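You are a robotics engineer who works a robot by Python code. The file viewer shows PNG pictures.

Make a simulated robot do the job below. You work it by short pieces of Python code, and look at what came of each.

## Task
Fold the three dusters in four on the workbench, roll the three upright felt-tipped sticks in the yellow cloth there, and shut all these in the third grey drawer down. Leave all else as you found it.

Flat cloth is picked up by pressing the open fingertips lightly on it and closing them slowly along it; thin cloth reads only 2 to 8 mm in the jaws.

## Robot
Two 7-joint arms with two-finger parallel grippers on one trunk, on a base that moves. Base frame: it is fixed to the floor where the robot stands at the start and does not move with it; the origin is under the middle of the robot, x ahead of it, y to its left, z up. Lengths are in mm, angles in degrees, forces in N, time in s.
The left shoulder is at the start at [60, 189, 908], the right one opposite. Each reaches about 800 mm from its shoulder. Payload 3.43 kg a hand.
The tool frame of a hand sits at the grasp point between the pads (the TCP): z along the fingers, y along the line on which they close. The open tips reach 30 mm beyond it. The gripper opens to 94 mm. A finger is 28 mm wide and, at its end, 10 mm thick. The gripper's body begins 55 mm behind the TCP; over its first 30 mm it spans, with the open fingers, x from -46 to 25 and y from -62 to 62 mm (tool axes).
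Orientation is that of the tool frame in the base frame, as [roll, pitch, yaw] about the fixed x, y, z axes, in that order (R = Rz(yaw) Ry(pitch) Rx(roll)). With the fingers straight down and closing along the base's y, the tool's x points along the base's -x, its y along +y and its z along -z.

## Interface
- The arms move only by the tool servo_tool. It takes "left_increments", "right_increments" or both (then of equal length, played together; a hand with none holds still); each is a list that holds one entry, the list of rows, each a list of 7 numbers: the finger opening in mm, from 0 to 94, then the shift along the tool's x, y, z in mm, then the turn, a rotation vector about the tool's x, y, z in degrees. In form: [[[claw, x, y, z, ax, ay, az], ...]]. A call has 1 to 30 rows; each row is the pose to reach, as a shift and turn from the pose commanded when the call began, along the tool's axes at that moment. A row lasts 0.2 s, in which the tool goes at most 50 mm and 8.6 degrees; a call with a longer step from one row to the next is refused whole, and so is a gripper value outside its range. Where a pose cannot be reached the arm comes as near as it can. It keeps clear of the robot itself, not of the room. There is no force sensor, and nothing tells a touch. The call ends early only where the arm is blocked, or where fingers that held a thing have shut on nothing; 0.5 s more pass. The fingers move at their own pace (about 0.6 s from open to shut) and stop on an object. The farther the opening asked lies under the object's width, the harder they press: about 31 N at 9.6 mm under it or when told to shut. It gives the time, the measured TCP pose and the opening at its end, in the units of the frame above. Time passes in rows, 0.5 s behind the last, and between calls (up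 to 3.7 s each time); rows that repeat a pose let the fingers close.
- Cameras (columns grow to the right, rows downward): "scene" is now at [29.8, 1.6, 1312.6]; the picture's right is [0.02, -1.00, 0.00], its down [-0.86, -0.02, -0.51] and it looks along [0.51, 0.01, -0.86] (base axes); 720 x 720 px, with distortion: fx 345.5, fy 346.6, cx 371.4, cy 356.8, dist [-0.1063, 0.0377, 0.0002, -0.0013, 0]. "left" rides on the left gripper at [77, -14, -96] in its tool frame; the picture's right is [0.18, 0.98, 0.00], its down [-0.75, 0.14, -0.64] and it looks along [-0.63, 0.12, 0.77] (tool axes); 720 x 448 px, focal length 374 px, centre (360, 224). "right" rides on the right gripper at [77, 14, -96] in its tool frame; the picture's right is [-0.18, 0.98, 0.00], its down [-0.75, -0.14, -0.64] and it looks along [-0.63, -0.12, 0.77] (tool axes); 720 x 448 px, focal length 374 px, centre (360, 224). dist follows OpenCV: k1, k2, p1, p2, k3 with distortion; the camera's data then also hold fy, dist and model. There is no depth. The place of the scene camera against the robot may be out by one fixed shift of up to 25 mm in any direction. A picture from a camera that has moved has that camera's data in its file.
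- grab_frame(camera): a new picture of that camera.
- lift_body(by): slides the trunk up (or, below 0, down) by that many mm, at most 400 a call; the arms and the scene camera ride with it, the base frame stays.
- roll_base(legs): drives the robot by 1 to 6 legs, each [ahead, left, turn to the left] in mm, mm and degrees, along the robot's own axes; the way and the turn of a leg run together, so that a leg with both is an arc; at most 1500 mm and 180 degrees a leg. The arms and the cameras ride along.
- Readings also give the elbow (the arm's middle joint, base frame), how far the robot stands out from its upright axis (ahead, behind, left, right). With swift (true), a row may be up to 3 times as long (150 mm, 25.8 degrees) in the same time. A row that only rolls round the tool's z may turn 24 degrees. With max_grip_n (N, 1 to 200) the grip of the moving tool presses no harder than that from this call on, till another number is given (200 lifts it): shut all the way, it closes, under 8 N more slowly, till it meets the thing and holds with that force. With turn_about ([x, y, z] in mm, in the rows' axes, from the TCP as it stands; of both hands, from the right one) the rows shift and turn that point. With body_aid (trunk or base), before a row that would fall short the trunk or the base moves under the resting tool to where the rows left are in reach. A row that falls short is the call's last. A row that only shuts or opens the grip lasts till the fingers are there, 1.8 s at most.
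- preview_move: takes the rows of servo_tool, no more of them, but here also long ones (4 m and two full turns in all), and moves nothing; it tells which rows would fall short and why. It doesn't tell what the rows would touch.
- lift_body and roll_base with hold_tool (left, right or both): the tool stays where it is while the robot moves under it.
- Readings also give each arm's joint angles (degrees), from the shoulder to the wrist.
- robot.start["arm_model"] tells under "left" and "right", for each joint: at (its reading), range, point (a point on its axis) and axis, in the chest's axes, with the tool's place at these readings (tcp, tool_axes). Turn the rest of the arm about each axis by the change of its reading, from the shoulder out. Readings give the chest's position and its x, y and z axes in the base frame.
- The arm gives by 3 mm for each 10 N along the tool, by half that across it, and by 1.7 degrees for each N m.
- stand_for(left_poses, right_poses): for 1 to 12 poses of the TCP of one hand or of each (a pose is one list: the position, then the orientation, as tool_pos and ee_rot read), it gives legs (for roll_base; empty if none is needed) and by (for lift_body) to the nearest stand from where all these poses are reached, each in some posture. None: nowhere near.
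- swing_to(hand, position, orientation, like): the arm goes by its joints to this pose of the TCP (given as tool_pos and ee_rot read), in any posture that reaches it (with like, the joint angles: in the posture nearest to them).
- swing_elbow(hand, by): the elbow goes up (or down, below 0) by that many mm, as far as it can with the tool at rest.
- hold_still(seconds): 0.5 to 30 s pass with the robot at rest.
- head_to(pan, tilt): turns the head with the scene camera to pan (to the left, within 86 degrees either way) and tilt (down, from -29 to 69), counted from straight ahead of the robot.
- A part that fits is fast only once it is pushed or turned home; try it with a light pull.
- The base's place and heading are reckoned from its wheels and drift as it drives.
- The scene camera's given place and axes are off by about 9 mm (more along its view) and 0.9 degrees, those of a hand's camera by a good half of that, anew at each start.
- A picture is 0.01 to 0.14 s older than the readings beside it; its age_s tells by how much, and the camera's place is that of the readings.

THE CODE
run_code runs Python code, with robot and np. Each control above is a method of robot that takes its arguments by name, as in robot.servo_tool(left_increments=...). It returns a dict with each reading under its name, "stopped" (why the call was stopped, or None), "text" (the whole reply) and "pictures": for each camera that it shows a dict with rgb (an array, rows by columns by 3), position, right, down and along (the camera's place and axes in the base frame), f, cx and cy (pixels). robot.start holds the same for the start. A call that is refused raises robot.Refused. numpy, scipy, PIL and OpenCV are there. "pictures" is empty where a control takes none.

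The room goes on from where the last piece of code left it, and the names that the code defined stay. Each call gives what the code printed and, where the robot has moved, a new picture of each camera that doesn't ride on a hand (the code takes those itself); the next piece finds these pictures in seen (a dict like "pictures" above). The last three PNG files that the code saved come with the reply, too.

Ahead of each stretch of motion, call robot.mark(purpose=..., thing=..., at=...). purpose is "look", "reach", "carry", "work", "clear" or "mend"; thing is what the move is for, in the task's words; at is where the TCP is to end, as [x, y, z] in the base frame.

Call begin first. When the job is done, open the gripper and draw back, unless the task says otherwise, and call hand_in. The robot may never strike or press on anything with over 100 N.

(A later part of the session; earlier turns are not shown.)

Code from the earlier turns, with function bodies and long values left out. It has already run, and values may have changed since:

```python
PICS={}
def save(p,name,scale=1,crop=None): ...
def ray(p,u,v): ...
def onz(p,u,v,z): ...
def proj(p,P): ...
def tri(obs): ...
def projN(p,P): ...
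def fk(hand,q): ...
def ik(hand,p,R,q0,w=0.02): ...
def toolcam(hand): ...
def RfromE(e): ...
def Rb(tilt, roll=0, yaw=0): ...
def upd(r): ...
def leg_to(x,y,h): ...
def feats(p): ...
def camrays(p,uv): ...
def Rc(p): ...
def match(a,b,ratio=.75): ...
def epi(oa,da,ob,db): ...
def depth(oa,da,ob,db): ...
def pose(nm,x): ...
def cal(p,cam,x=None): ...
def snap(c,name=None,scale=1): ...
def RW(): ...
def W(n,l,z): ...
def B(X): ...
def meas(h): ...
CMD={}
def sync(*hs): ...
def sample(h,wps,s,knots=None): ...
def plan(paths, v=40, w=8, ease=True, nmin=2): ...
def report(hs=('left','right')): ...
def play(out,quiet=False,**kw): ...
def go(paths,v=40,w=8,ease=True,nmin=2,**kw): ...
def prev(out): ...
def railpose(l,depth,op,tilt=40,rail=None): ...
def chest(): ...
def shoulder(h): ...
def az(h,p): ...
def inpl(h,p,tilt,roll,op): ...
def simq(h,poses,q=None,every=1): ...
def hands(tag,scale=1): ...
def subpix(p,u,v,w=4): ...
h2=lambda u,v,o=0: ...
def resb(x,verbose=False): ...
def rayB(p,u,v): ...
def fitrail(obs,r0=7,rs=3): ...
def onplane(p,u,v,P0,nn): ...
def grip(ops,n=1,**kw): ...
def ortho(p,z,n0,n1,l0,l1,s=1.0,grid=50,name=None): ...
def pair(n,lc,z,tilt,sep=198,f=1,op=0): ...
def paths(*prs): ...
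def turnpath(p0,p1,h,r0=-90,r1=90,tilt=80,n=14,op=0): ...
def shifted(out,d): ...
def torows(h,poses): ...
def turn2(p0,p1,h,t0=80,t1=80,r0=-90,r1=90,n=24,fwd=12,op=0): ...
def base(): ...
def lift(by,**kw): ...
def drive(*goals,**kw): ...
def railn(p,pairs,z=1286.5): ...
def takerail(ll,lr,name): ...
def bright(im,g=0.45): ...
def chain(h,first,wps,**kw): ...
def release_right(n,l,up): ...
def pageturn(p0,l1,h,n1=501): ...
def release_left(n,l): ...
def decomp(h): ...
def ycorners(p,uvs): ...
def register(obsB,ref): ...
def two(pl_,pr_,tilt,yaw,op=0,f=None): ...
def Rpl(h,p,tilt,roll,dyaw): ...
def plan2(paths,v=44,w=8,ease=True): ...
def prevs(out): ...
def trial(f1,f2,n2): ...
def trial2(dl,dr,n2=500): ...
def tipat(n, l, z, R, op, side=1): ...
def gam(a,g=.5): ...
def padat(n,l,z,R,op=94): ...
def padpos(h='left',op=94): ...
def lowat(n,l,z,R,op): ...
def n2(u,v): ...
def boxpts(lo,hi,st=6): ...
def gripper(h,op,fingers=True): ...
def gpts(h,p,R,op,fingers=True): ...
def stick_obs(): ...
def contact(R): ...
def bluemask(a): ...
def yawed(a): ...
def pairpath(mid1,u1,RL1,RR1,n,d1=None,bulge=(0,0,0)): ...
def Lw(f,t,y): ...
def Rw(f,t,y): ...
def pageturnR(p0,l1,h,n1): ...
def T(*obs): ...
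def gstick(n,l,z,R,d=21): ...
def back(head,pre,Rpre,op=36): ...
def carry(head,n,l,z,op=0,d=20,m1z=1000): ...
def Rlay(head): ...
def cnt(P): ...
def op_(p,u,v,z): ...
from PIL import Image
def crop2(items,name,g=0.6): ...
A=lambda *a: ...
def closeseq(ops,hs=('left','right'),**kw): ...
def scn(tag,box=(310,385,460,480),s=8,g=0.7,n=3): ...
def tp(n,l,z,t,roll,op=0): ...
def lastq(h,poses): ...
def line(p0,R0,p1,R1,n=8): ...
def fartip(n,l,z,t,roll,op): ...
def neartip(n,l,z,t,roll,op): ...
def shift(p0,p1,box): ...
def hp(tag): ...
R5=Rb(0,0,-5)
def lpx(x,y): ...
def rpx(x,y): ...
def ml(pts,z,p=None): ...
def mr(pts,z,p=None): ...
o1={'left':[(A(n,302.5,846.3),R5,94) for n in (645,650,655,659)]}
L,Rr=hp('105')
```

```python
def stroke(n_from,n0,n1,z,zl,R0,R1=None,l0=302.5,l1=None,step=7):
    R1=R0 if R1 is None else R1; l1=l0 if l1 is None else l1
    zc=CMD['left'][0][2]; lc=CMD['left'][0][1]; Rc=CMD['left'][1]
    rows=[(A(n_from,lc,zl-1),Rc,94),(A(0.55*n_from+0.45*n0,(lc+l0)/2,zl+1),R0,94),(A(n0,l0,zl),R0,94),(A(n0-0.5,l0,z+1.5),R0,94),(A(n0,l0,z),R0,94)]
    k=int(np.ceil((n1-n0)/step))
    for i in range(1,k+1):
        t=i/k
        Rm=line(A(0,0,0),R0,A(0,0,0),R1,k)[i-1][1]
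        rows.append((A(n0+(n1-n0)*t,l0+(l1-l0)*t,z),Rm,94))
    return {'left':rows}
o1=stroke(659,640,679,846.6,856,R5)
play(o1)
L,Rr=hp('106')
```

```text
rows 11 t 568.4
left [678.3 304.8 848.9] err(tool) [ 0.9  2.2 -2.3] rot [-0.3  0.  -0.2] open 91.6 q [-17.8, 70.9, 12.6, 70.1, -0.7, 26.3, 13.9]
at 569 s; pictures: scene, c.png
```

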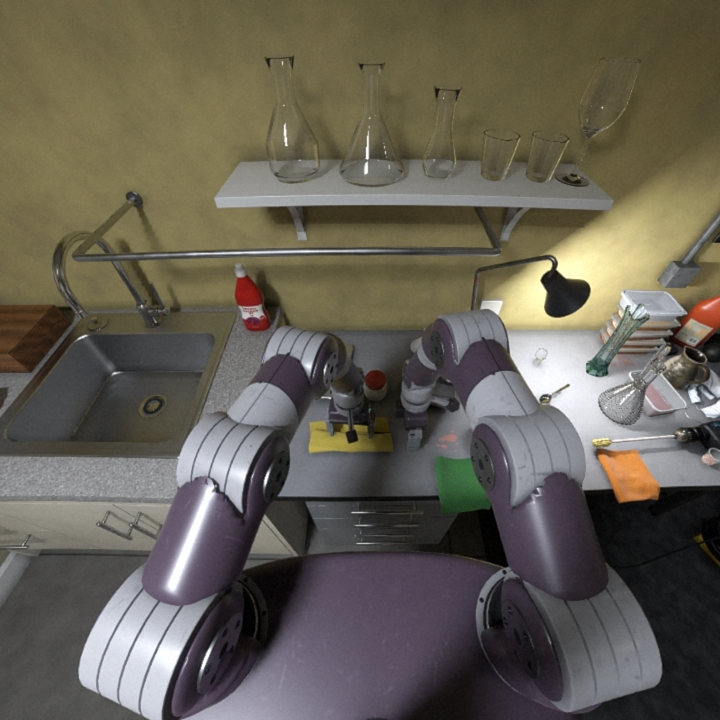

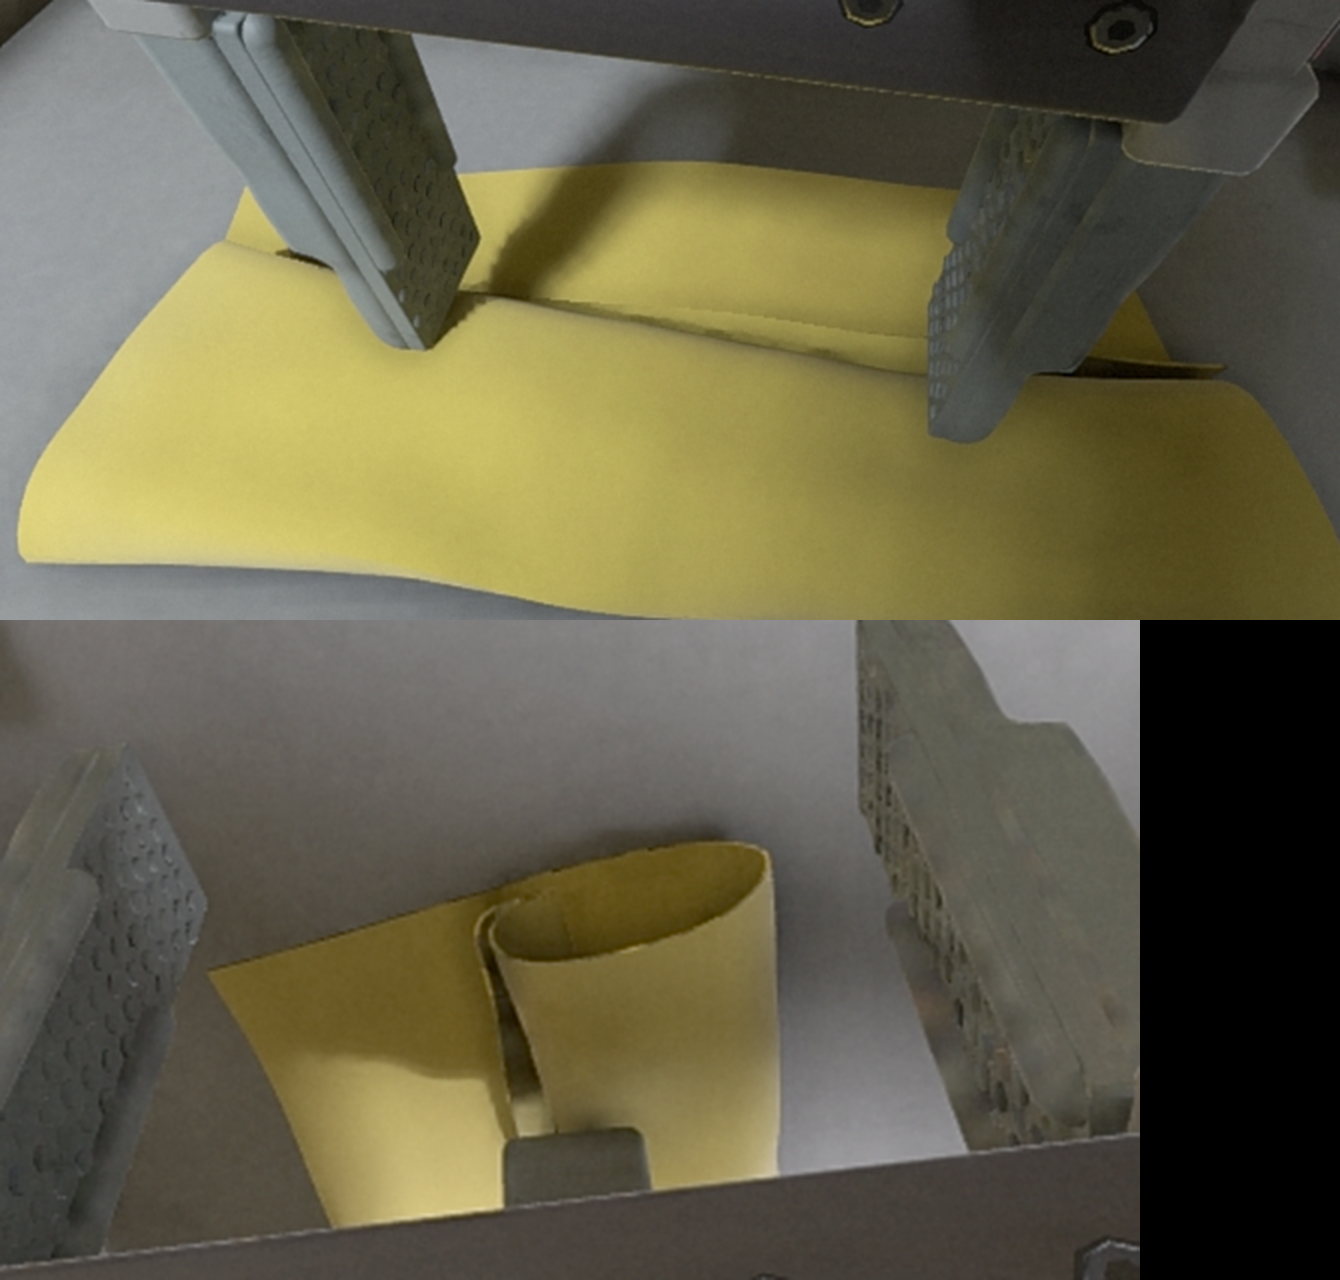

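```python
print('rear',ml([(25,560),(400,576),(600,610)],808))
print('front',ml([(222,240),(480,293),(700,337),(920,373),(1240,382)],822))
print('far',ml([(245,188),(470,173),(680,161),(950,188)],805))
print('right front',mr([(490,930),(545,1110)],815),'rear',mr([(770,870),(778,1150)],812),'far',mr([(207,970)],805))
save(L,'l',2)
s=scn('106',box=(290,395,440,490))
```

```text
rear [[629.3, 416.6, 808.0], [633.0, 350.8, 808.0], [631.0, 315.3, 808.0]]
front [[690.3, 406.5, 822.0], [682.6, 348.4, 822.0], [676.9, 303.3, 822.0], [673.3, 261.5, 822.0], [677.3, 202.3, 822.0]]
far [[718.7, 424.6, 805.0], [729.5, 369.4, 805.0], [739.4, 315.7, 805.0], [736.9, 245.3, 805.0]]
right front [[682.5, 198.3, 815.0], [682.2, 250.3, 815.0]] rear [[631.7, 198.2, 812.0], [634.4, 280.3, 812.0]] far [[740.1, 205.0, 805.0]]
at 569 s; pictures: l.png, sc.png
```

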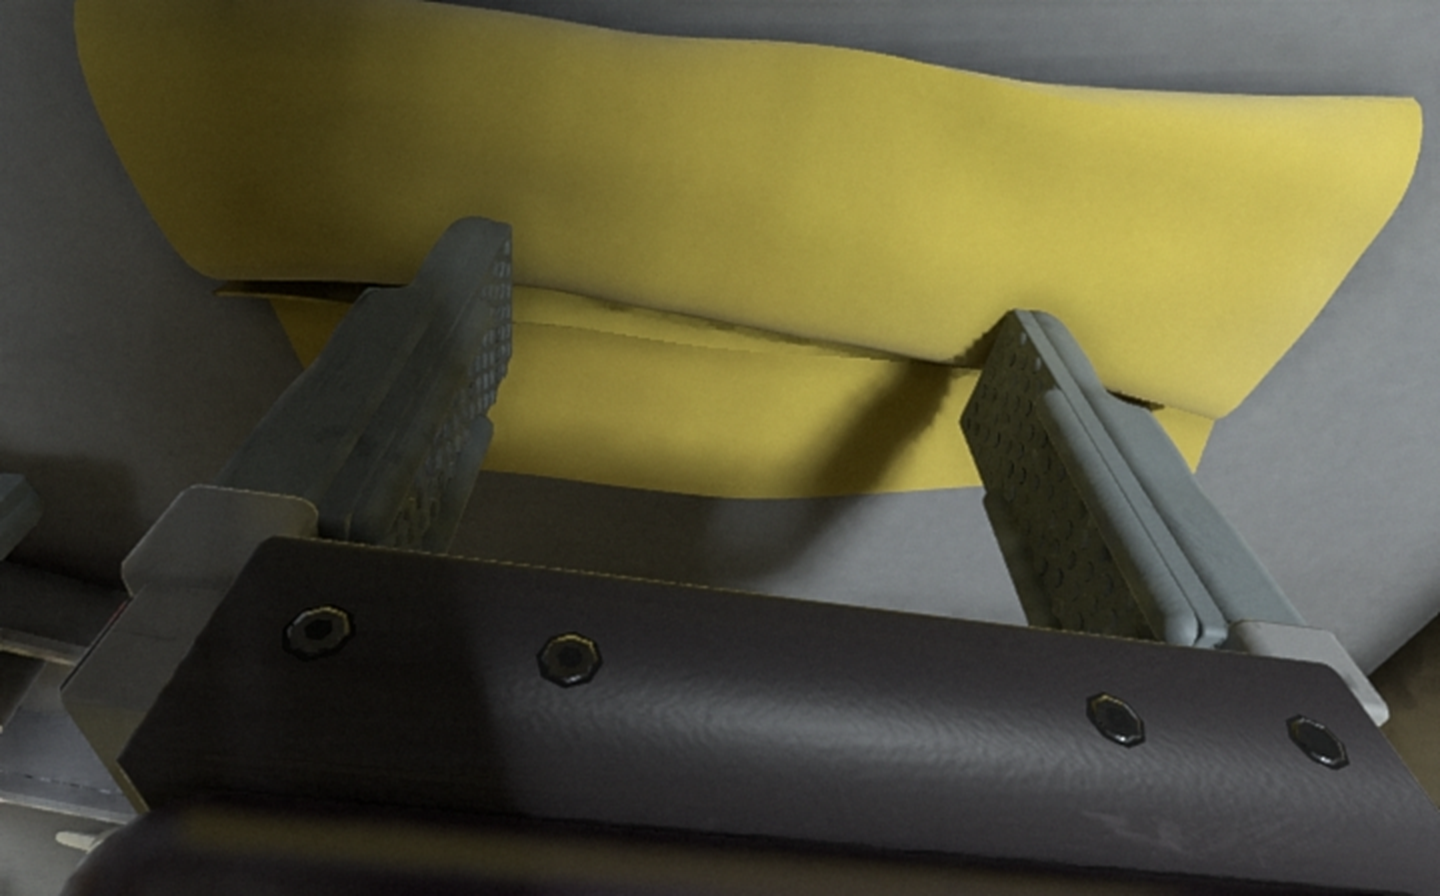

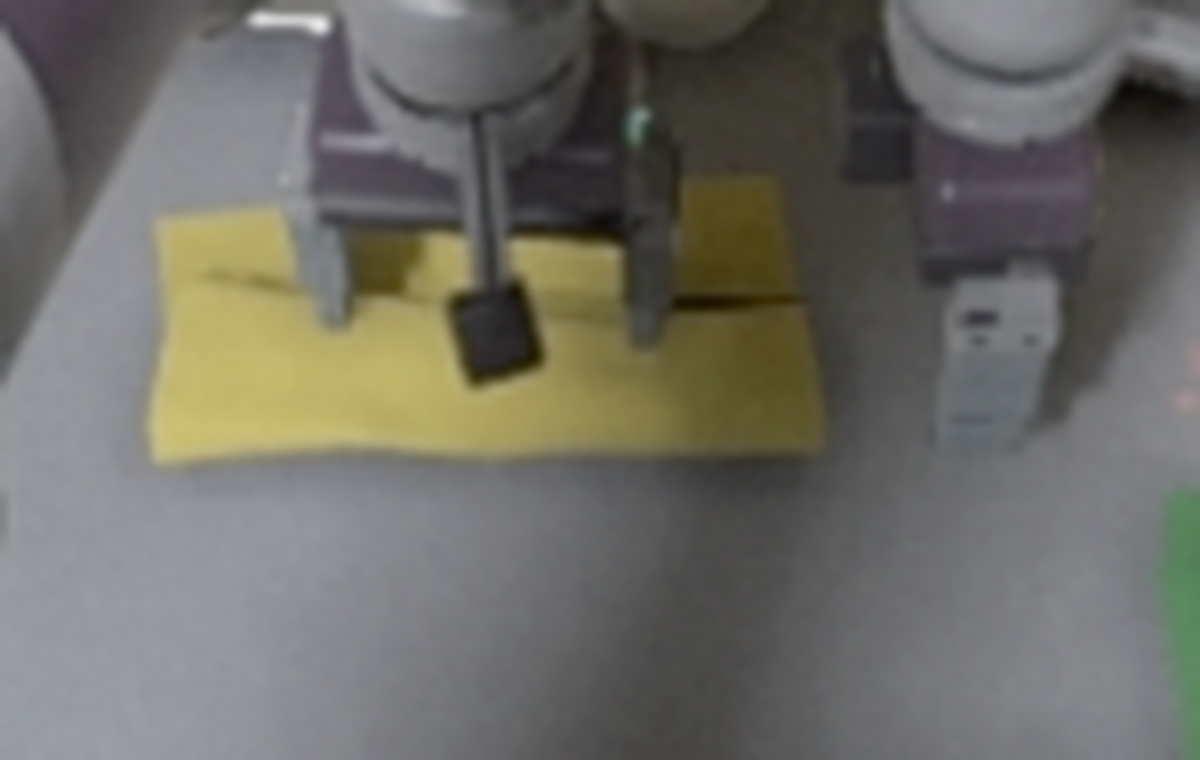

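```python
robot.mark(purpose='mend',thing='tighten the roll of the yellow cloth',at=W(647,302.5,846.6).tolist())
o1={'left':[(A(n,302.5,846.6),R5,94) for n in (673,666,659,652,647)]}
play(o1)
L,Rr=hp('107')
```

```text
rows 5 t 569.9
left [646.9 305.  848.9] err(tool) [ 0.4  2.5 -2.3] rot [-0.  -0.2 -0.1] open 91.6 q [-19.0, 65.9, 16.7, 77.4, -0.2, 19.6, 14.5]
at 571 s; pictures: scene, c.png
```

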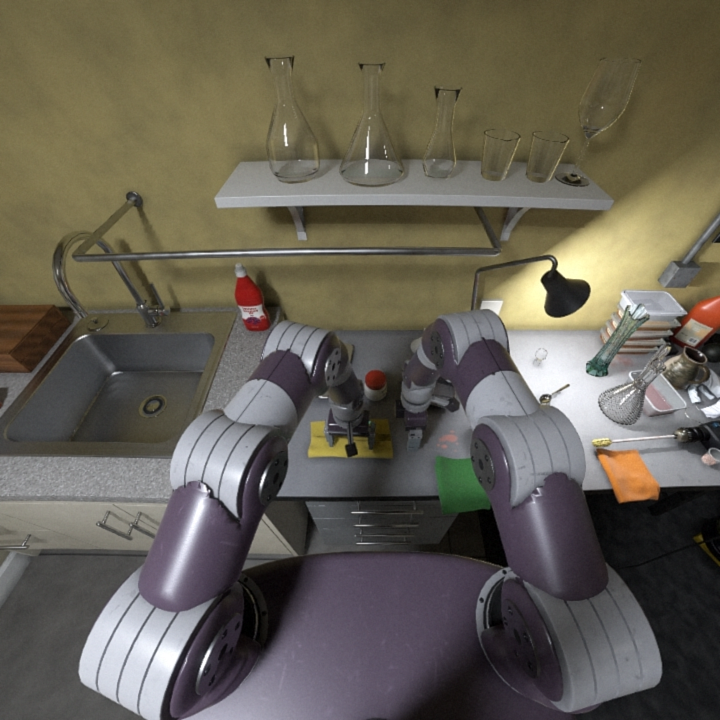

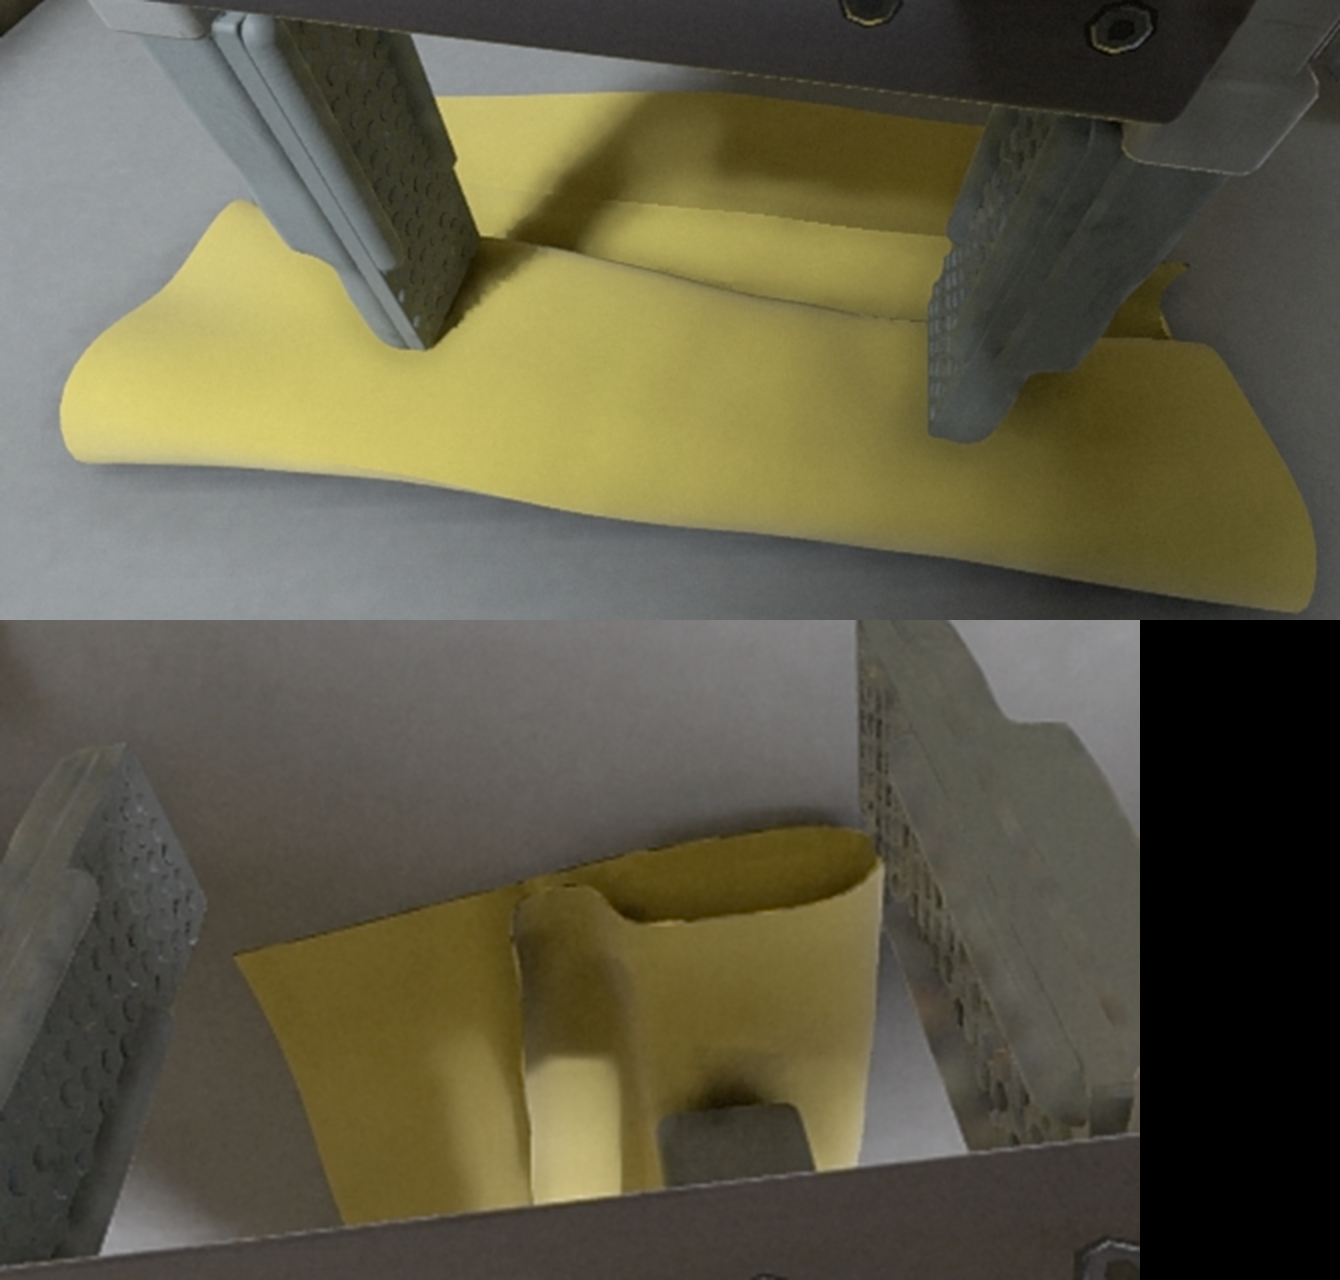

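```python
print('rear',ml([(75,460),(400,482),(650,522),(950,560),(1300,610)],808))
print('front',ml([(240,202),(490,238),(700,281),(900,320),(1205,343)],820))
print('flap edge',ml([(480,185),(620,202),(800,222),(945,237)],807))
print('far',ml([(445,98),(680,93),(980,127)],805))
print('right lip',mr([(515,920),(533,1195)],810),'front',mr([(625,915),(655,1100)],816),'rear',mr([(880,870),(860,1160)],812),'far',mr([(234,955)],805))
save(L,'l',2)
```

```text
rear [[615.5, 418.3, 808.0], [617.4, 356.2, 808.0], [614.7, 308.7, 808.0], [613.4, 254.9, 808.0], [611.0, 195.9, 808.0]]
front [[670.8, 409.0, 820.0], [666.7, 350.9, 820.0], [660.1, 304.5, 820.0], [654.8, 263.5, 820.0], [655.6, 203.6, 820.0]]
flap edge [[692.7, 364.0, 807.0], [690.8, 327.9, 807.0], [689.1, 283.1, 807.0], [688.0, 248.1, 807.0]]
far [[725.9, 384.7, 805.0], [735.4, 318.6, 805.0], [730.4, 233.6, 805.0]]
right lip [[678.4, 201.5, 810.0], [691.5, 286.4, 810.0]] front [[658.2, 199.5, 816.0], [659.2, 251.5, 816.0]] rear [[612.3, 202.7, 812.0], [616.0, 288.8, 812.0]] far [[733.6, 202.5, 805.0]]
at 571 s; pictures: l.png
```

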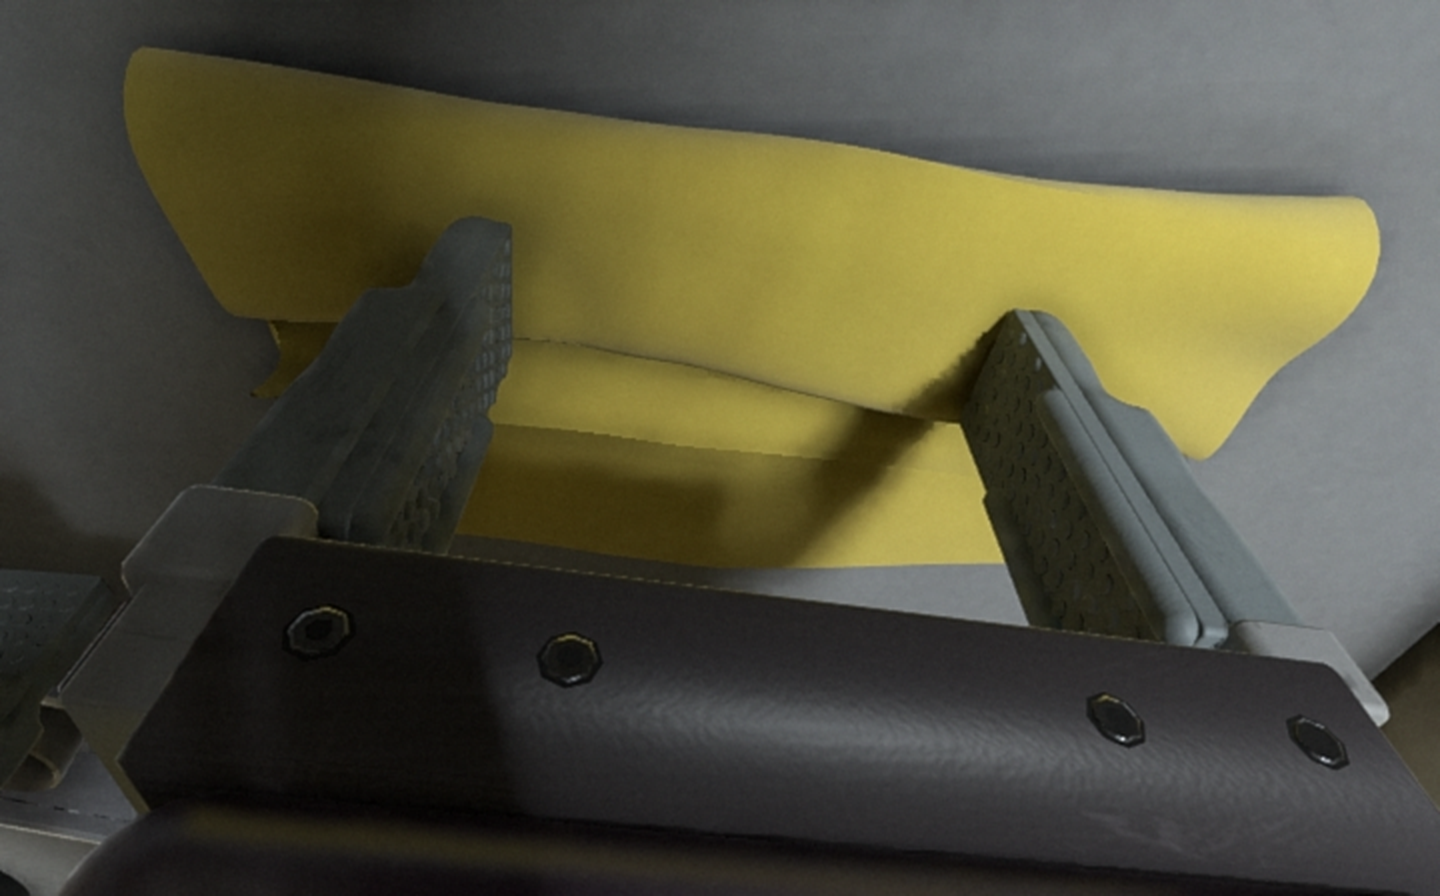

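```python
R3=Rb(0,0,-3)
rows=[(A(647,302.5,855),R5,94),(A(662,302.5,858),R5,94),(A(682,302.5,856),R3,94),(A(693,302.5,848),R3,94),(A(693,302.5,838),R3,94),(A(692,302.5,833.5),R3,94),
      (A(686,302.5,833.3),R3,94),(A(679,302.5,833.3),R3,94),(A(672,302.5,833.3),R3,94),(A(666,302.5,833.3),R3,94),(A(661,302.5,833.3),R3,94)]
o1={'left':rows}; prevs(o1)
robot.mark(purpose='mend',thing='tighten the roll of the yellow cloth',at=W(646,302.5,833.3).tolist())
play(o1)
L,Rr=hp('108')
```

```text
rows 11 t 573.8
left [660.5 304.5 834.3] err(tool) [ 0.6  2.  -1. ] rot [-0.   0.1  0.2] open 91.6 q [-18.4, 70.4, 15.4, 71.8, -0.2, 22.4, 15.6]
at 574 s; pictures: scene, c.png
```

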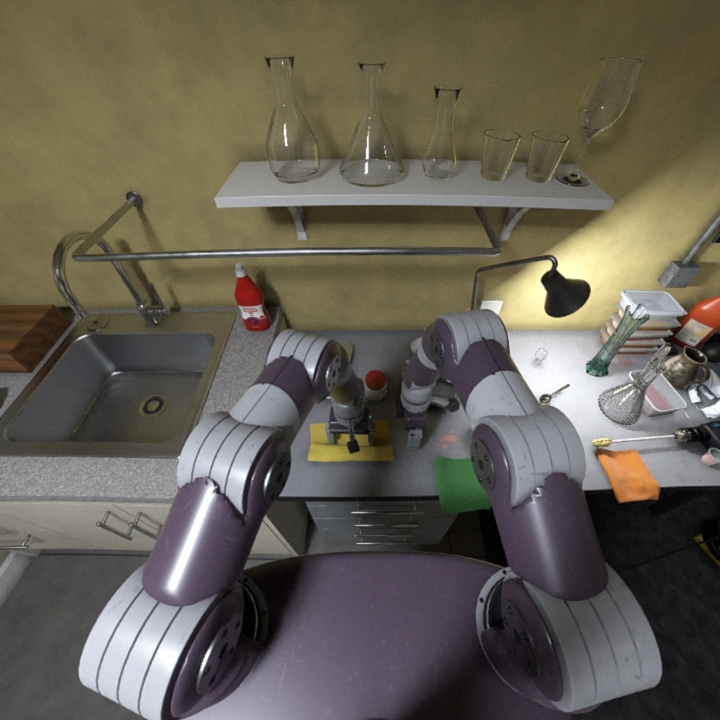

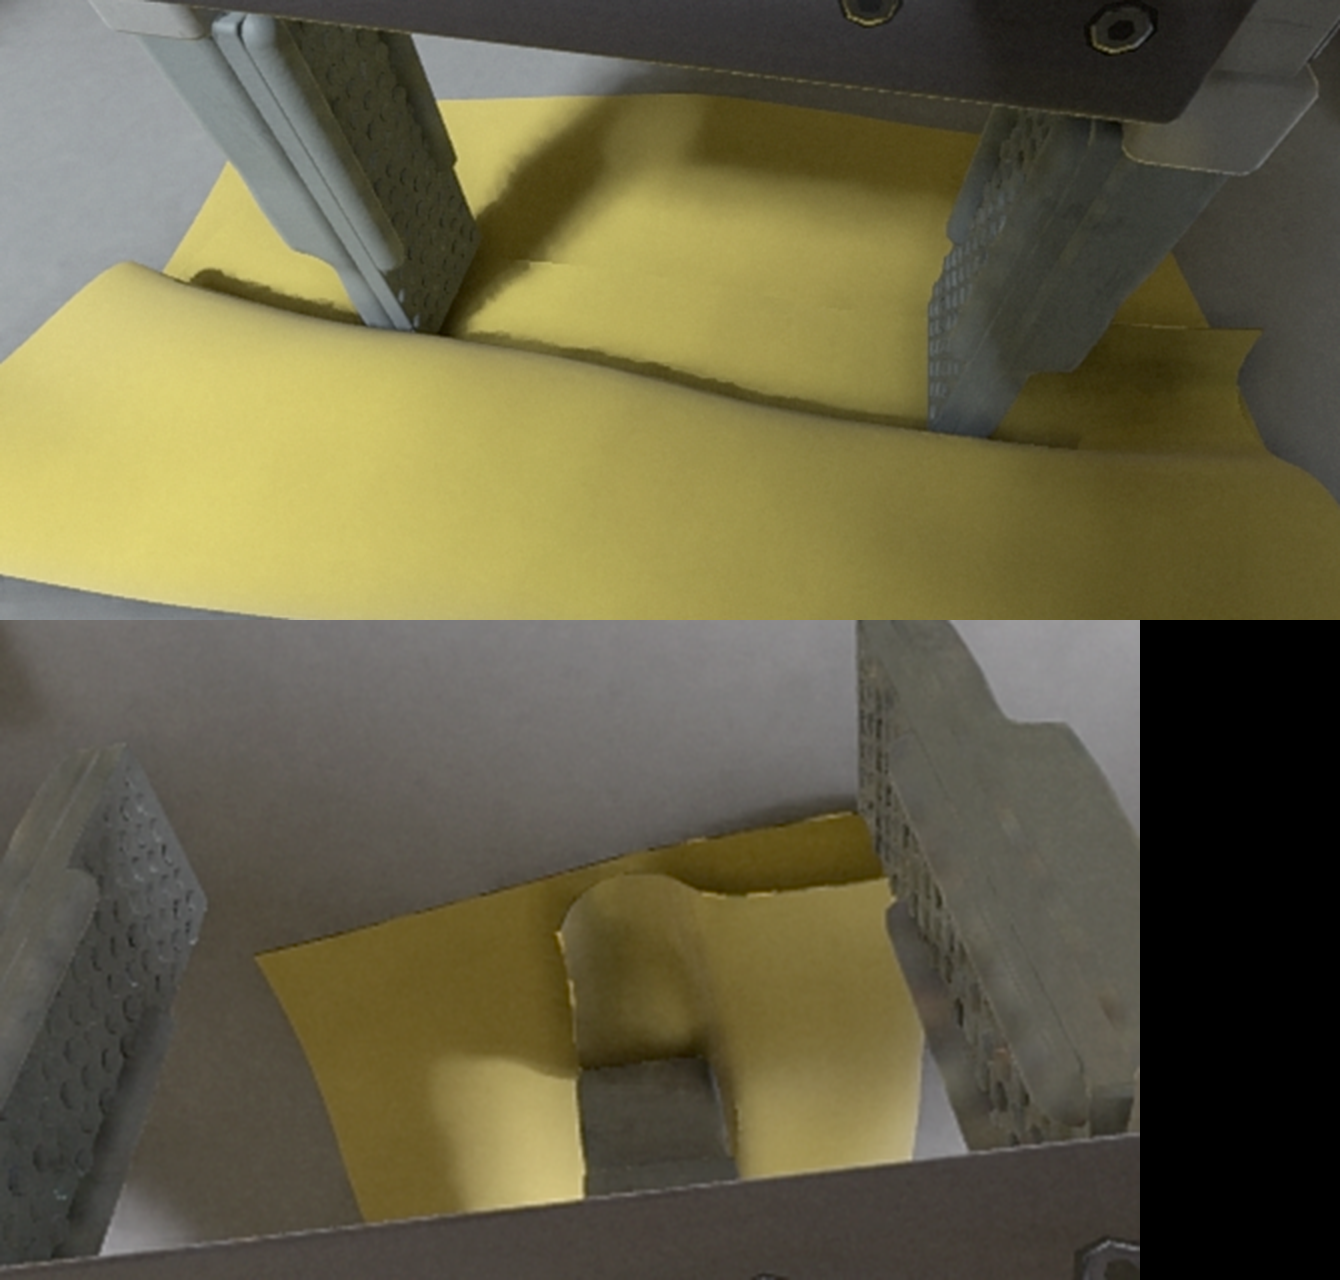

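```python
print('rear',ml([(0,575),(280,618)],808))
print('front',ml([(128,262),(450,336),(700,385),(920,430),(1265,455)],820))
print('flap edge',ml([(530,262),(780,297),(1120,325)],807))
print('far',ml([(440,100),(680,94),(980,134)],805))
print('right lip',mr([(560,935),(582,1195)],810),'front',mr([(700,892),(735,1100)],816),'rear',mr([(922,1040),(912,1160)],812),'far',mr([(255,955)],805))
save(L,'l',2)
```

```text
rear [[603.7, 403.7, 808.0], [603.3, 358.3, 808.0]]
front [[654.2, 408.8, 820.0], [646.7, 344.5, 820.0], [643.0, 300.3, 820.0], [639.7, 264.3, 820.0], [642.4, 210.4, 820.0]]
flap edge [[672.8, 340.3, 807.0], [670.8, 287.9, 807.0], [673.0, 220.7, 807.0]]
far [[720.6, 378.0, 805.0], [731.2, 317.8, 805.0], [726.6, 242.1, 805.0]]
right lip [[671.0, 207.1, 810.0], [680.4, 289.3, 810.0]] front [[644.7, 197.2, 816.0], [642.9, 255.5, 816.0]] rear [[603.4, 250.6, 812.0], [604.3, 291.9, 812.0]] far [[729.8, 203.4, 805.0]]
at 574 s; pictures: l.png
```

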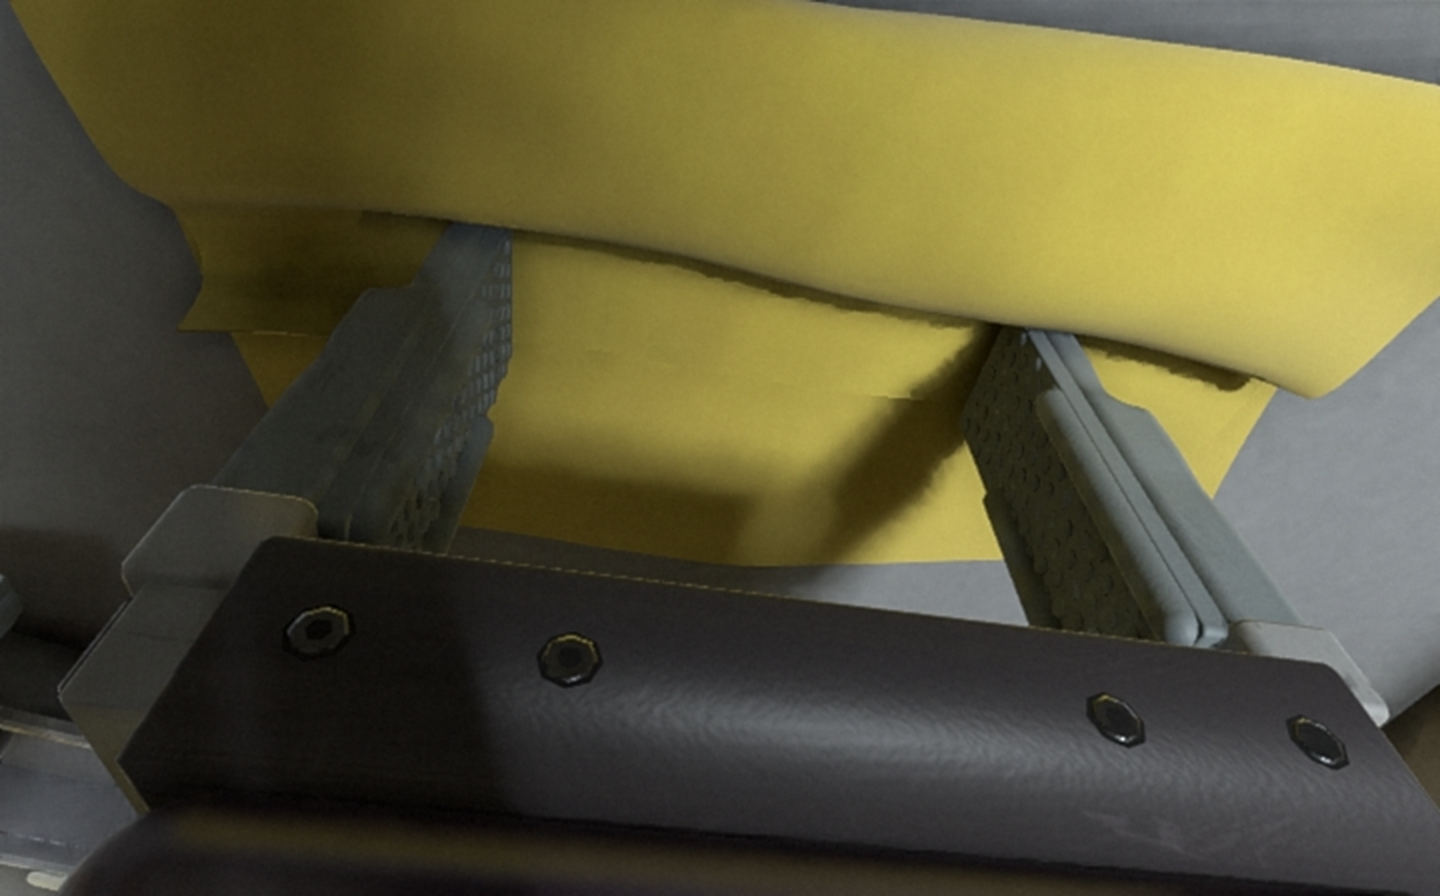

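```python
rows=[(A(n,302.5,833.4),Rb(0,0,y),94) for n,y in [(657,-2.5),(652,-2),(647,-1.3),(643,-0.6),(639,0)]]
play({'left':rows})
L,Rr=hp('109'); save(L,'l',2)
```

```text
rows 5 t 575.4
left [638.4 304.6 834.6] err(tool) [ 0.6  2.1 -1.2] rot [-0.1  0.1  0.2] open 91.6 q [-19.4, 67.2, 18.1, 76.5, -0.2, 18.2, 19.7]
at 575 s; pictures: scene, c.png, l.png
```

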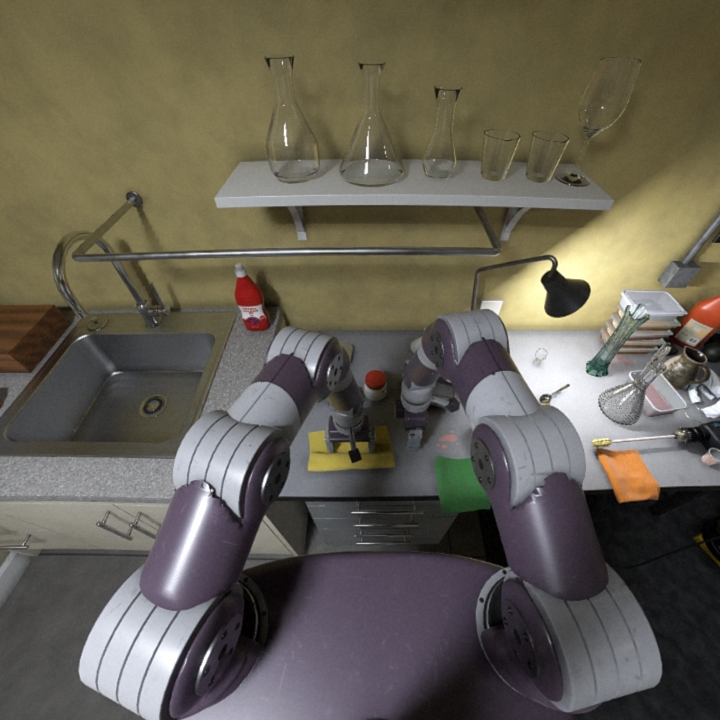

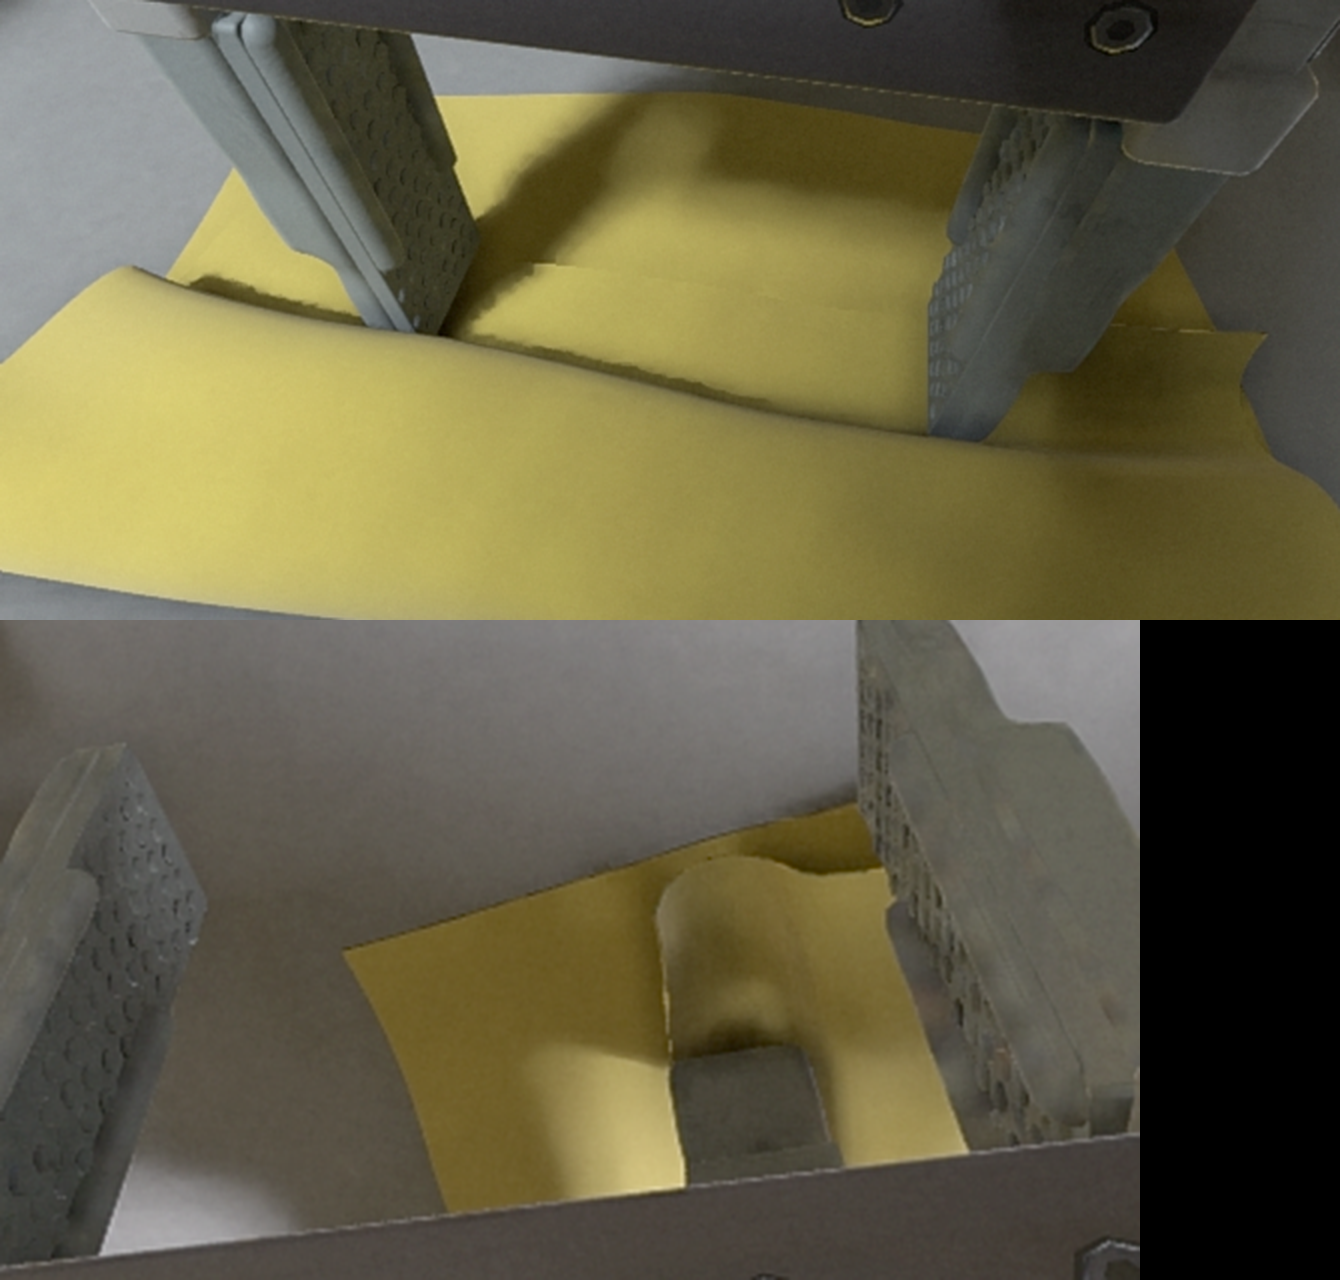

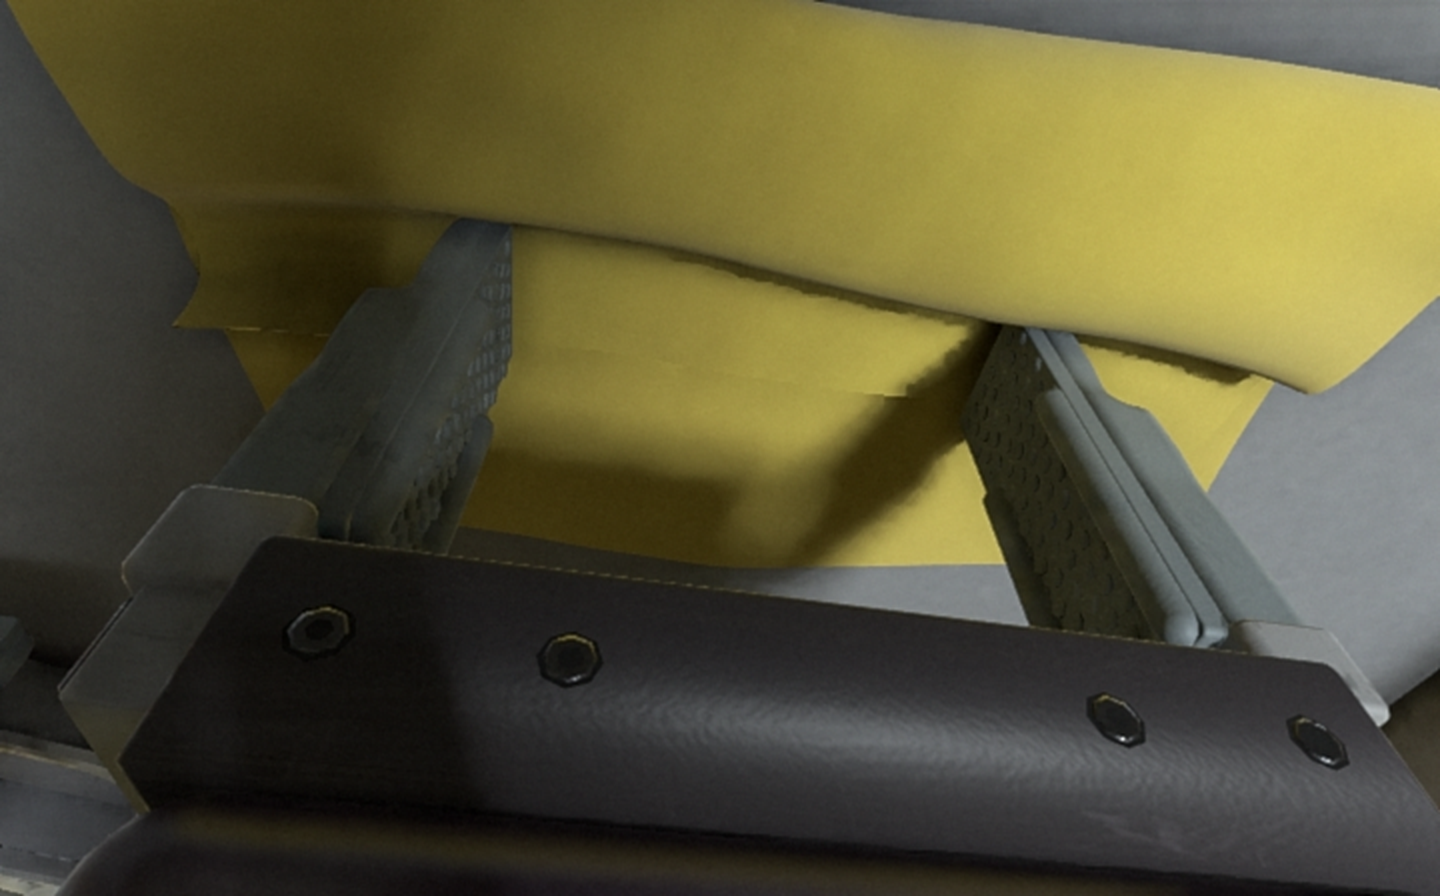

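```python
R12=Rb(0,0,-11)
robot.mark(purpose='work',thing='roll the sticks in the yellow cloth',at=W(636,302.5,846.4).tolist())
rows=[(A(643,302.5,838),Rb(0,0,-1),94),(A(643,302.5,852),Rb(0,0,-3),94),(A(634,302.5,859),Rb(0,0,-6),94),(A(614,302.5,860),Rb(0,0,-9),94),(A(598,302.5,856),R12,94),(A(597,302.5,848),R12,94),(A(597.5,302.5,846.4),R12,94)]
rows+=[(A(n,302.5,846.4),R12,94) for n in (602,609,616,623,630,636)]
o1={'left':rows}; prevs(o1)
play(o1)
L,Rr=hp('110'); save(L,'l',2)
```

```text
rows 13 t 578.6
left [636.4 304.9 849.9] err(tool) [ 0.1  2.5 -3.5] rot [0.1 0.  0.1] open 91.6 q [-19.4, 64.0, 19.0, 78.6, 0.1, 18.3, 8.5]
at 579 s; pictures: scene, c.png, l.png
```

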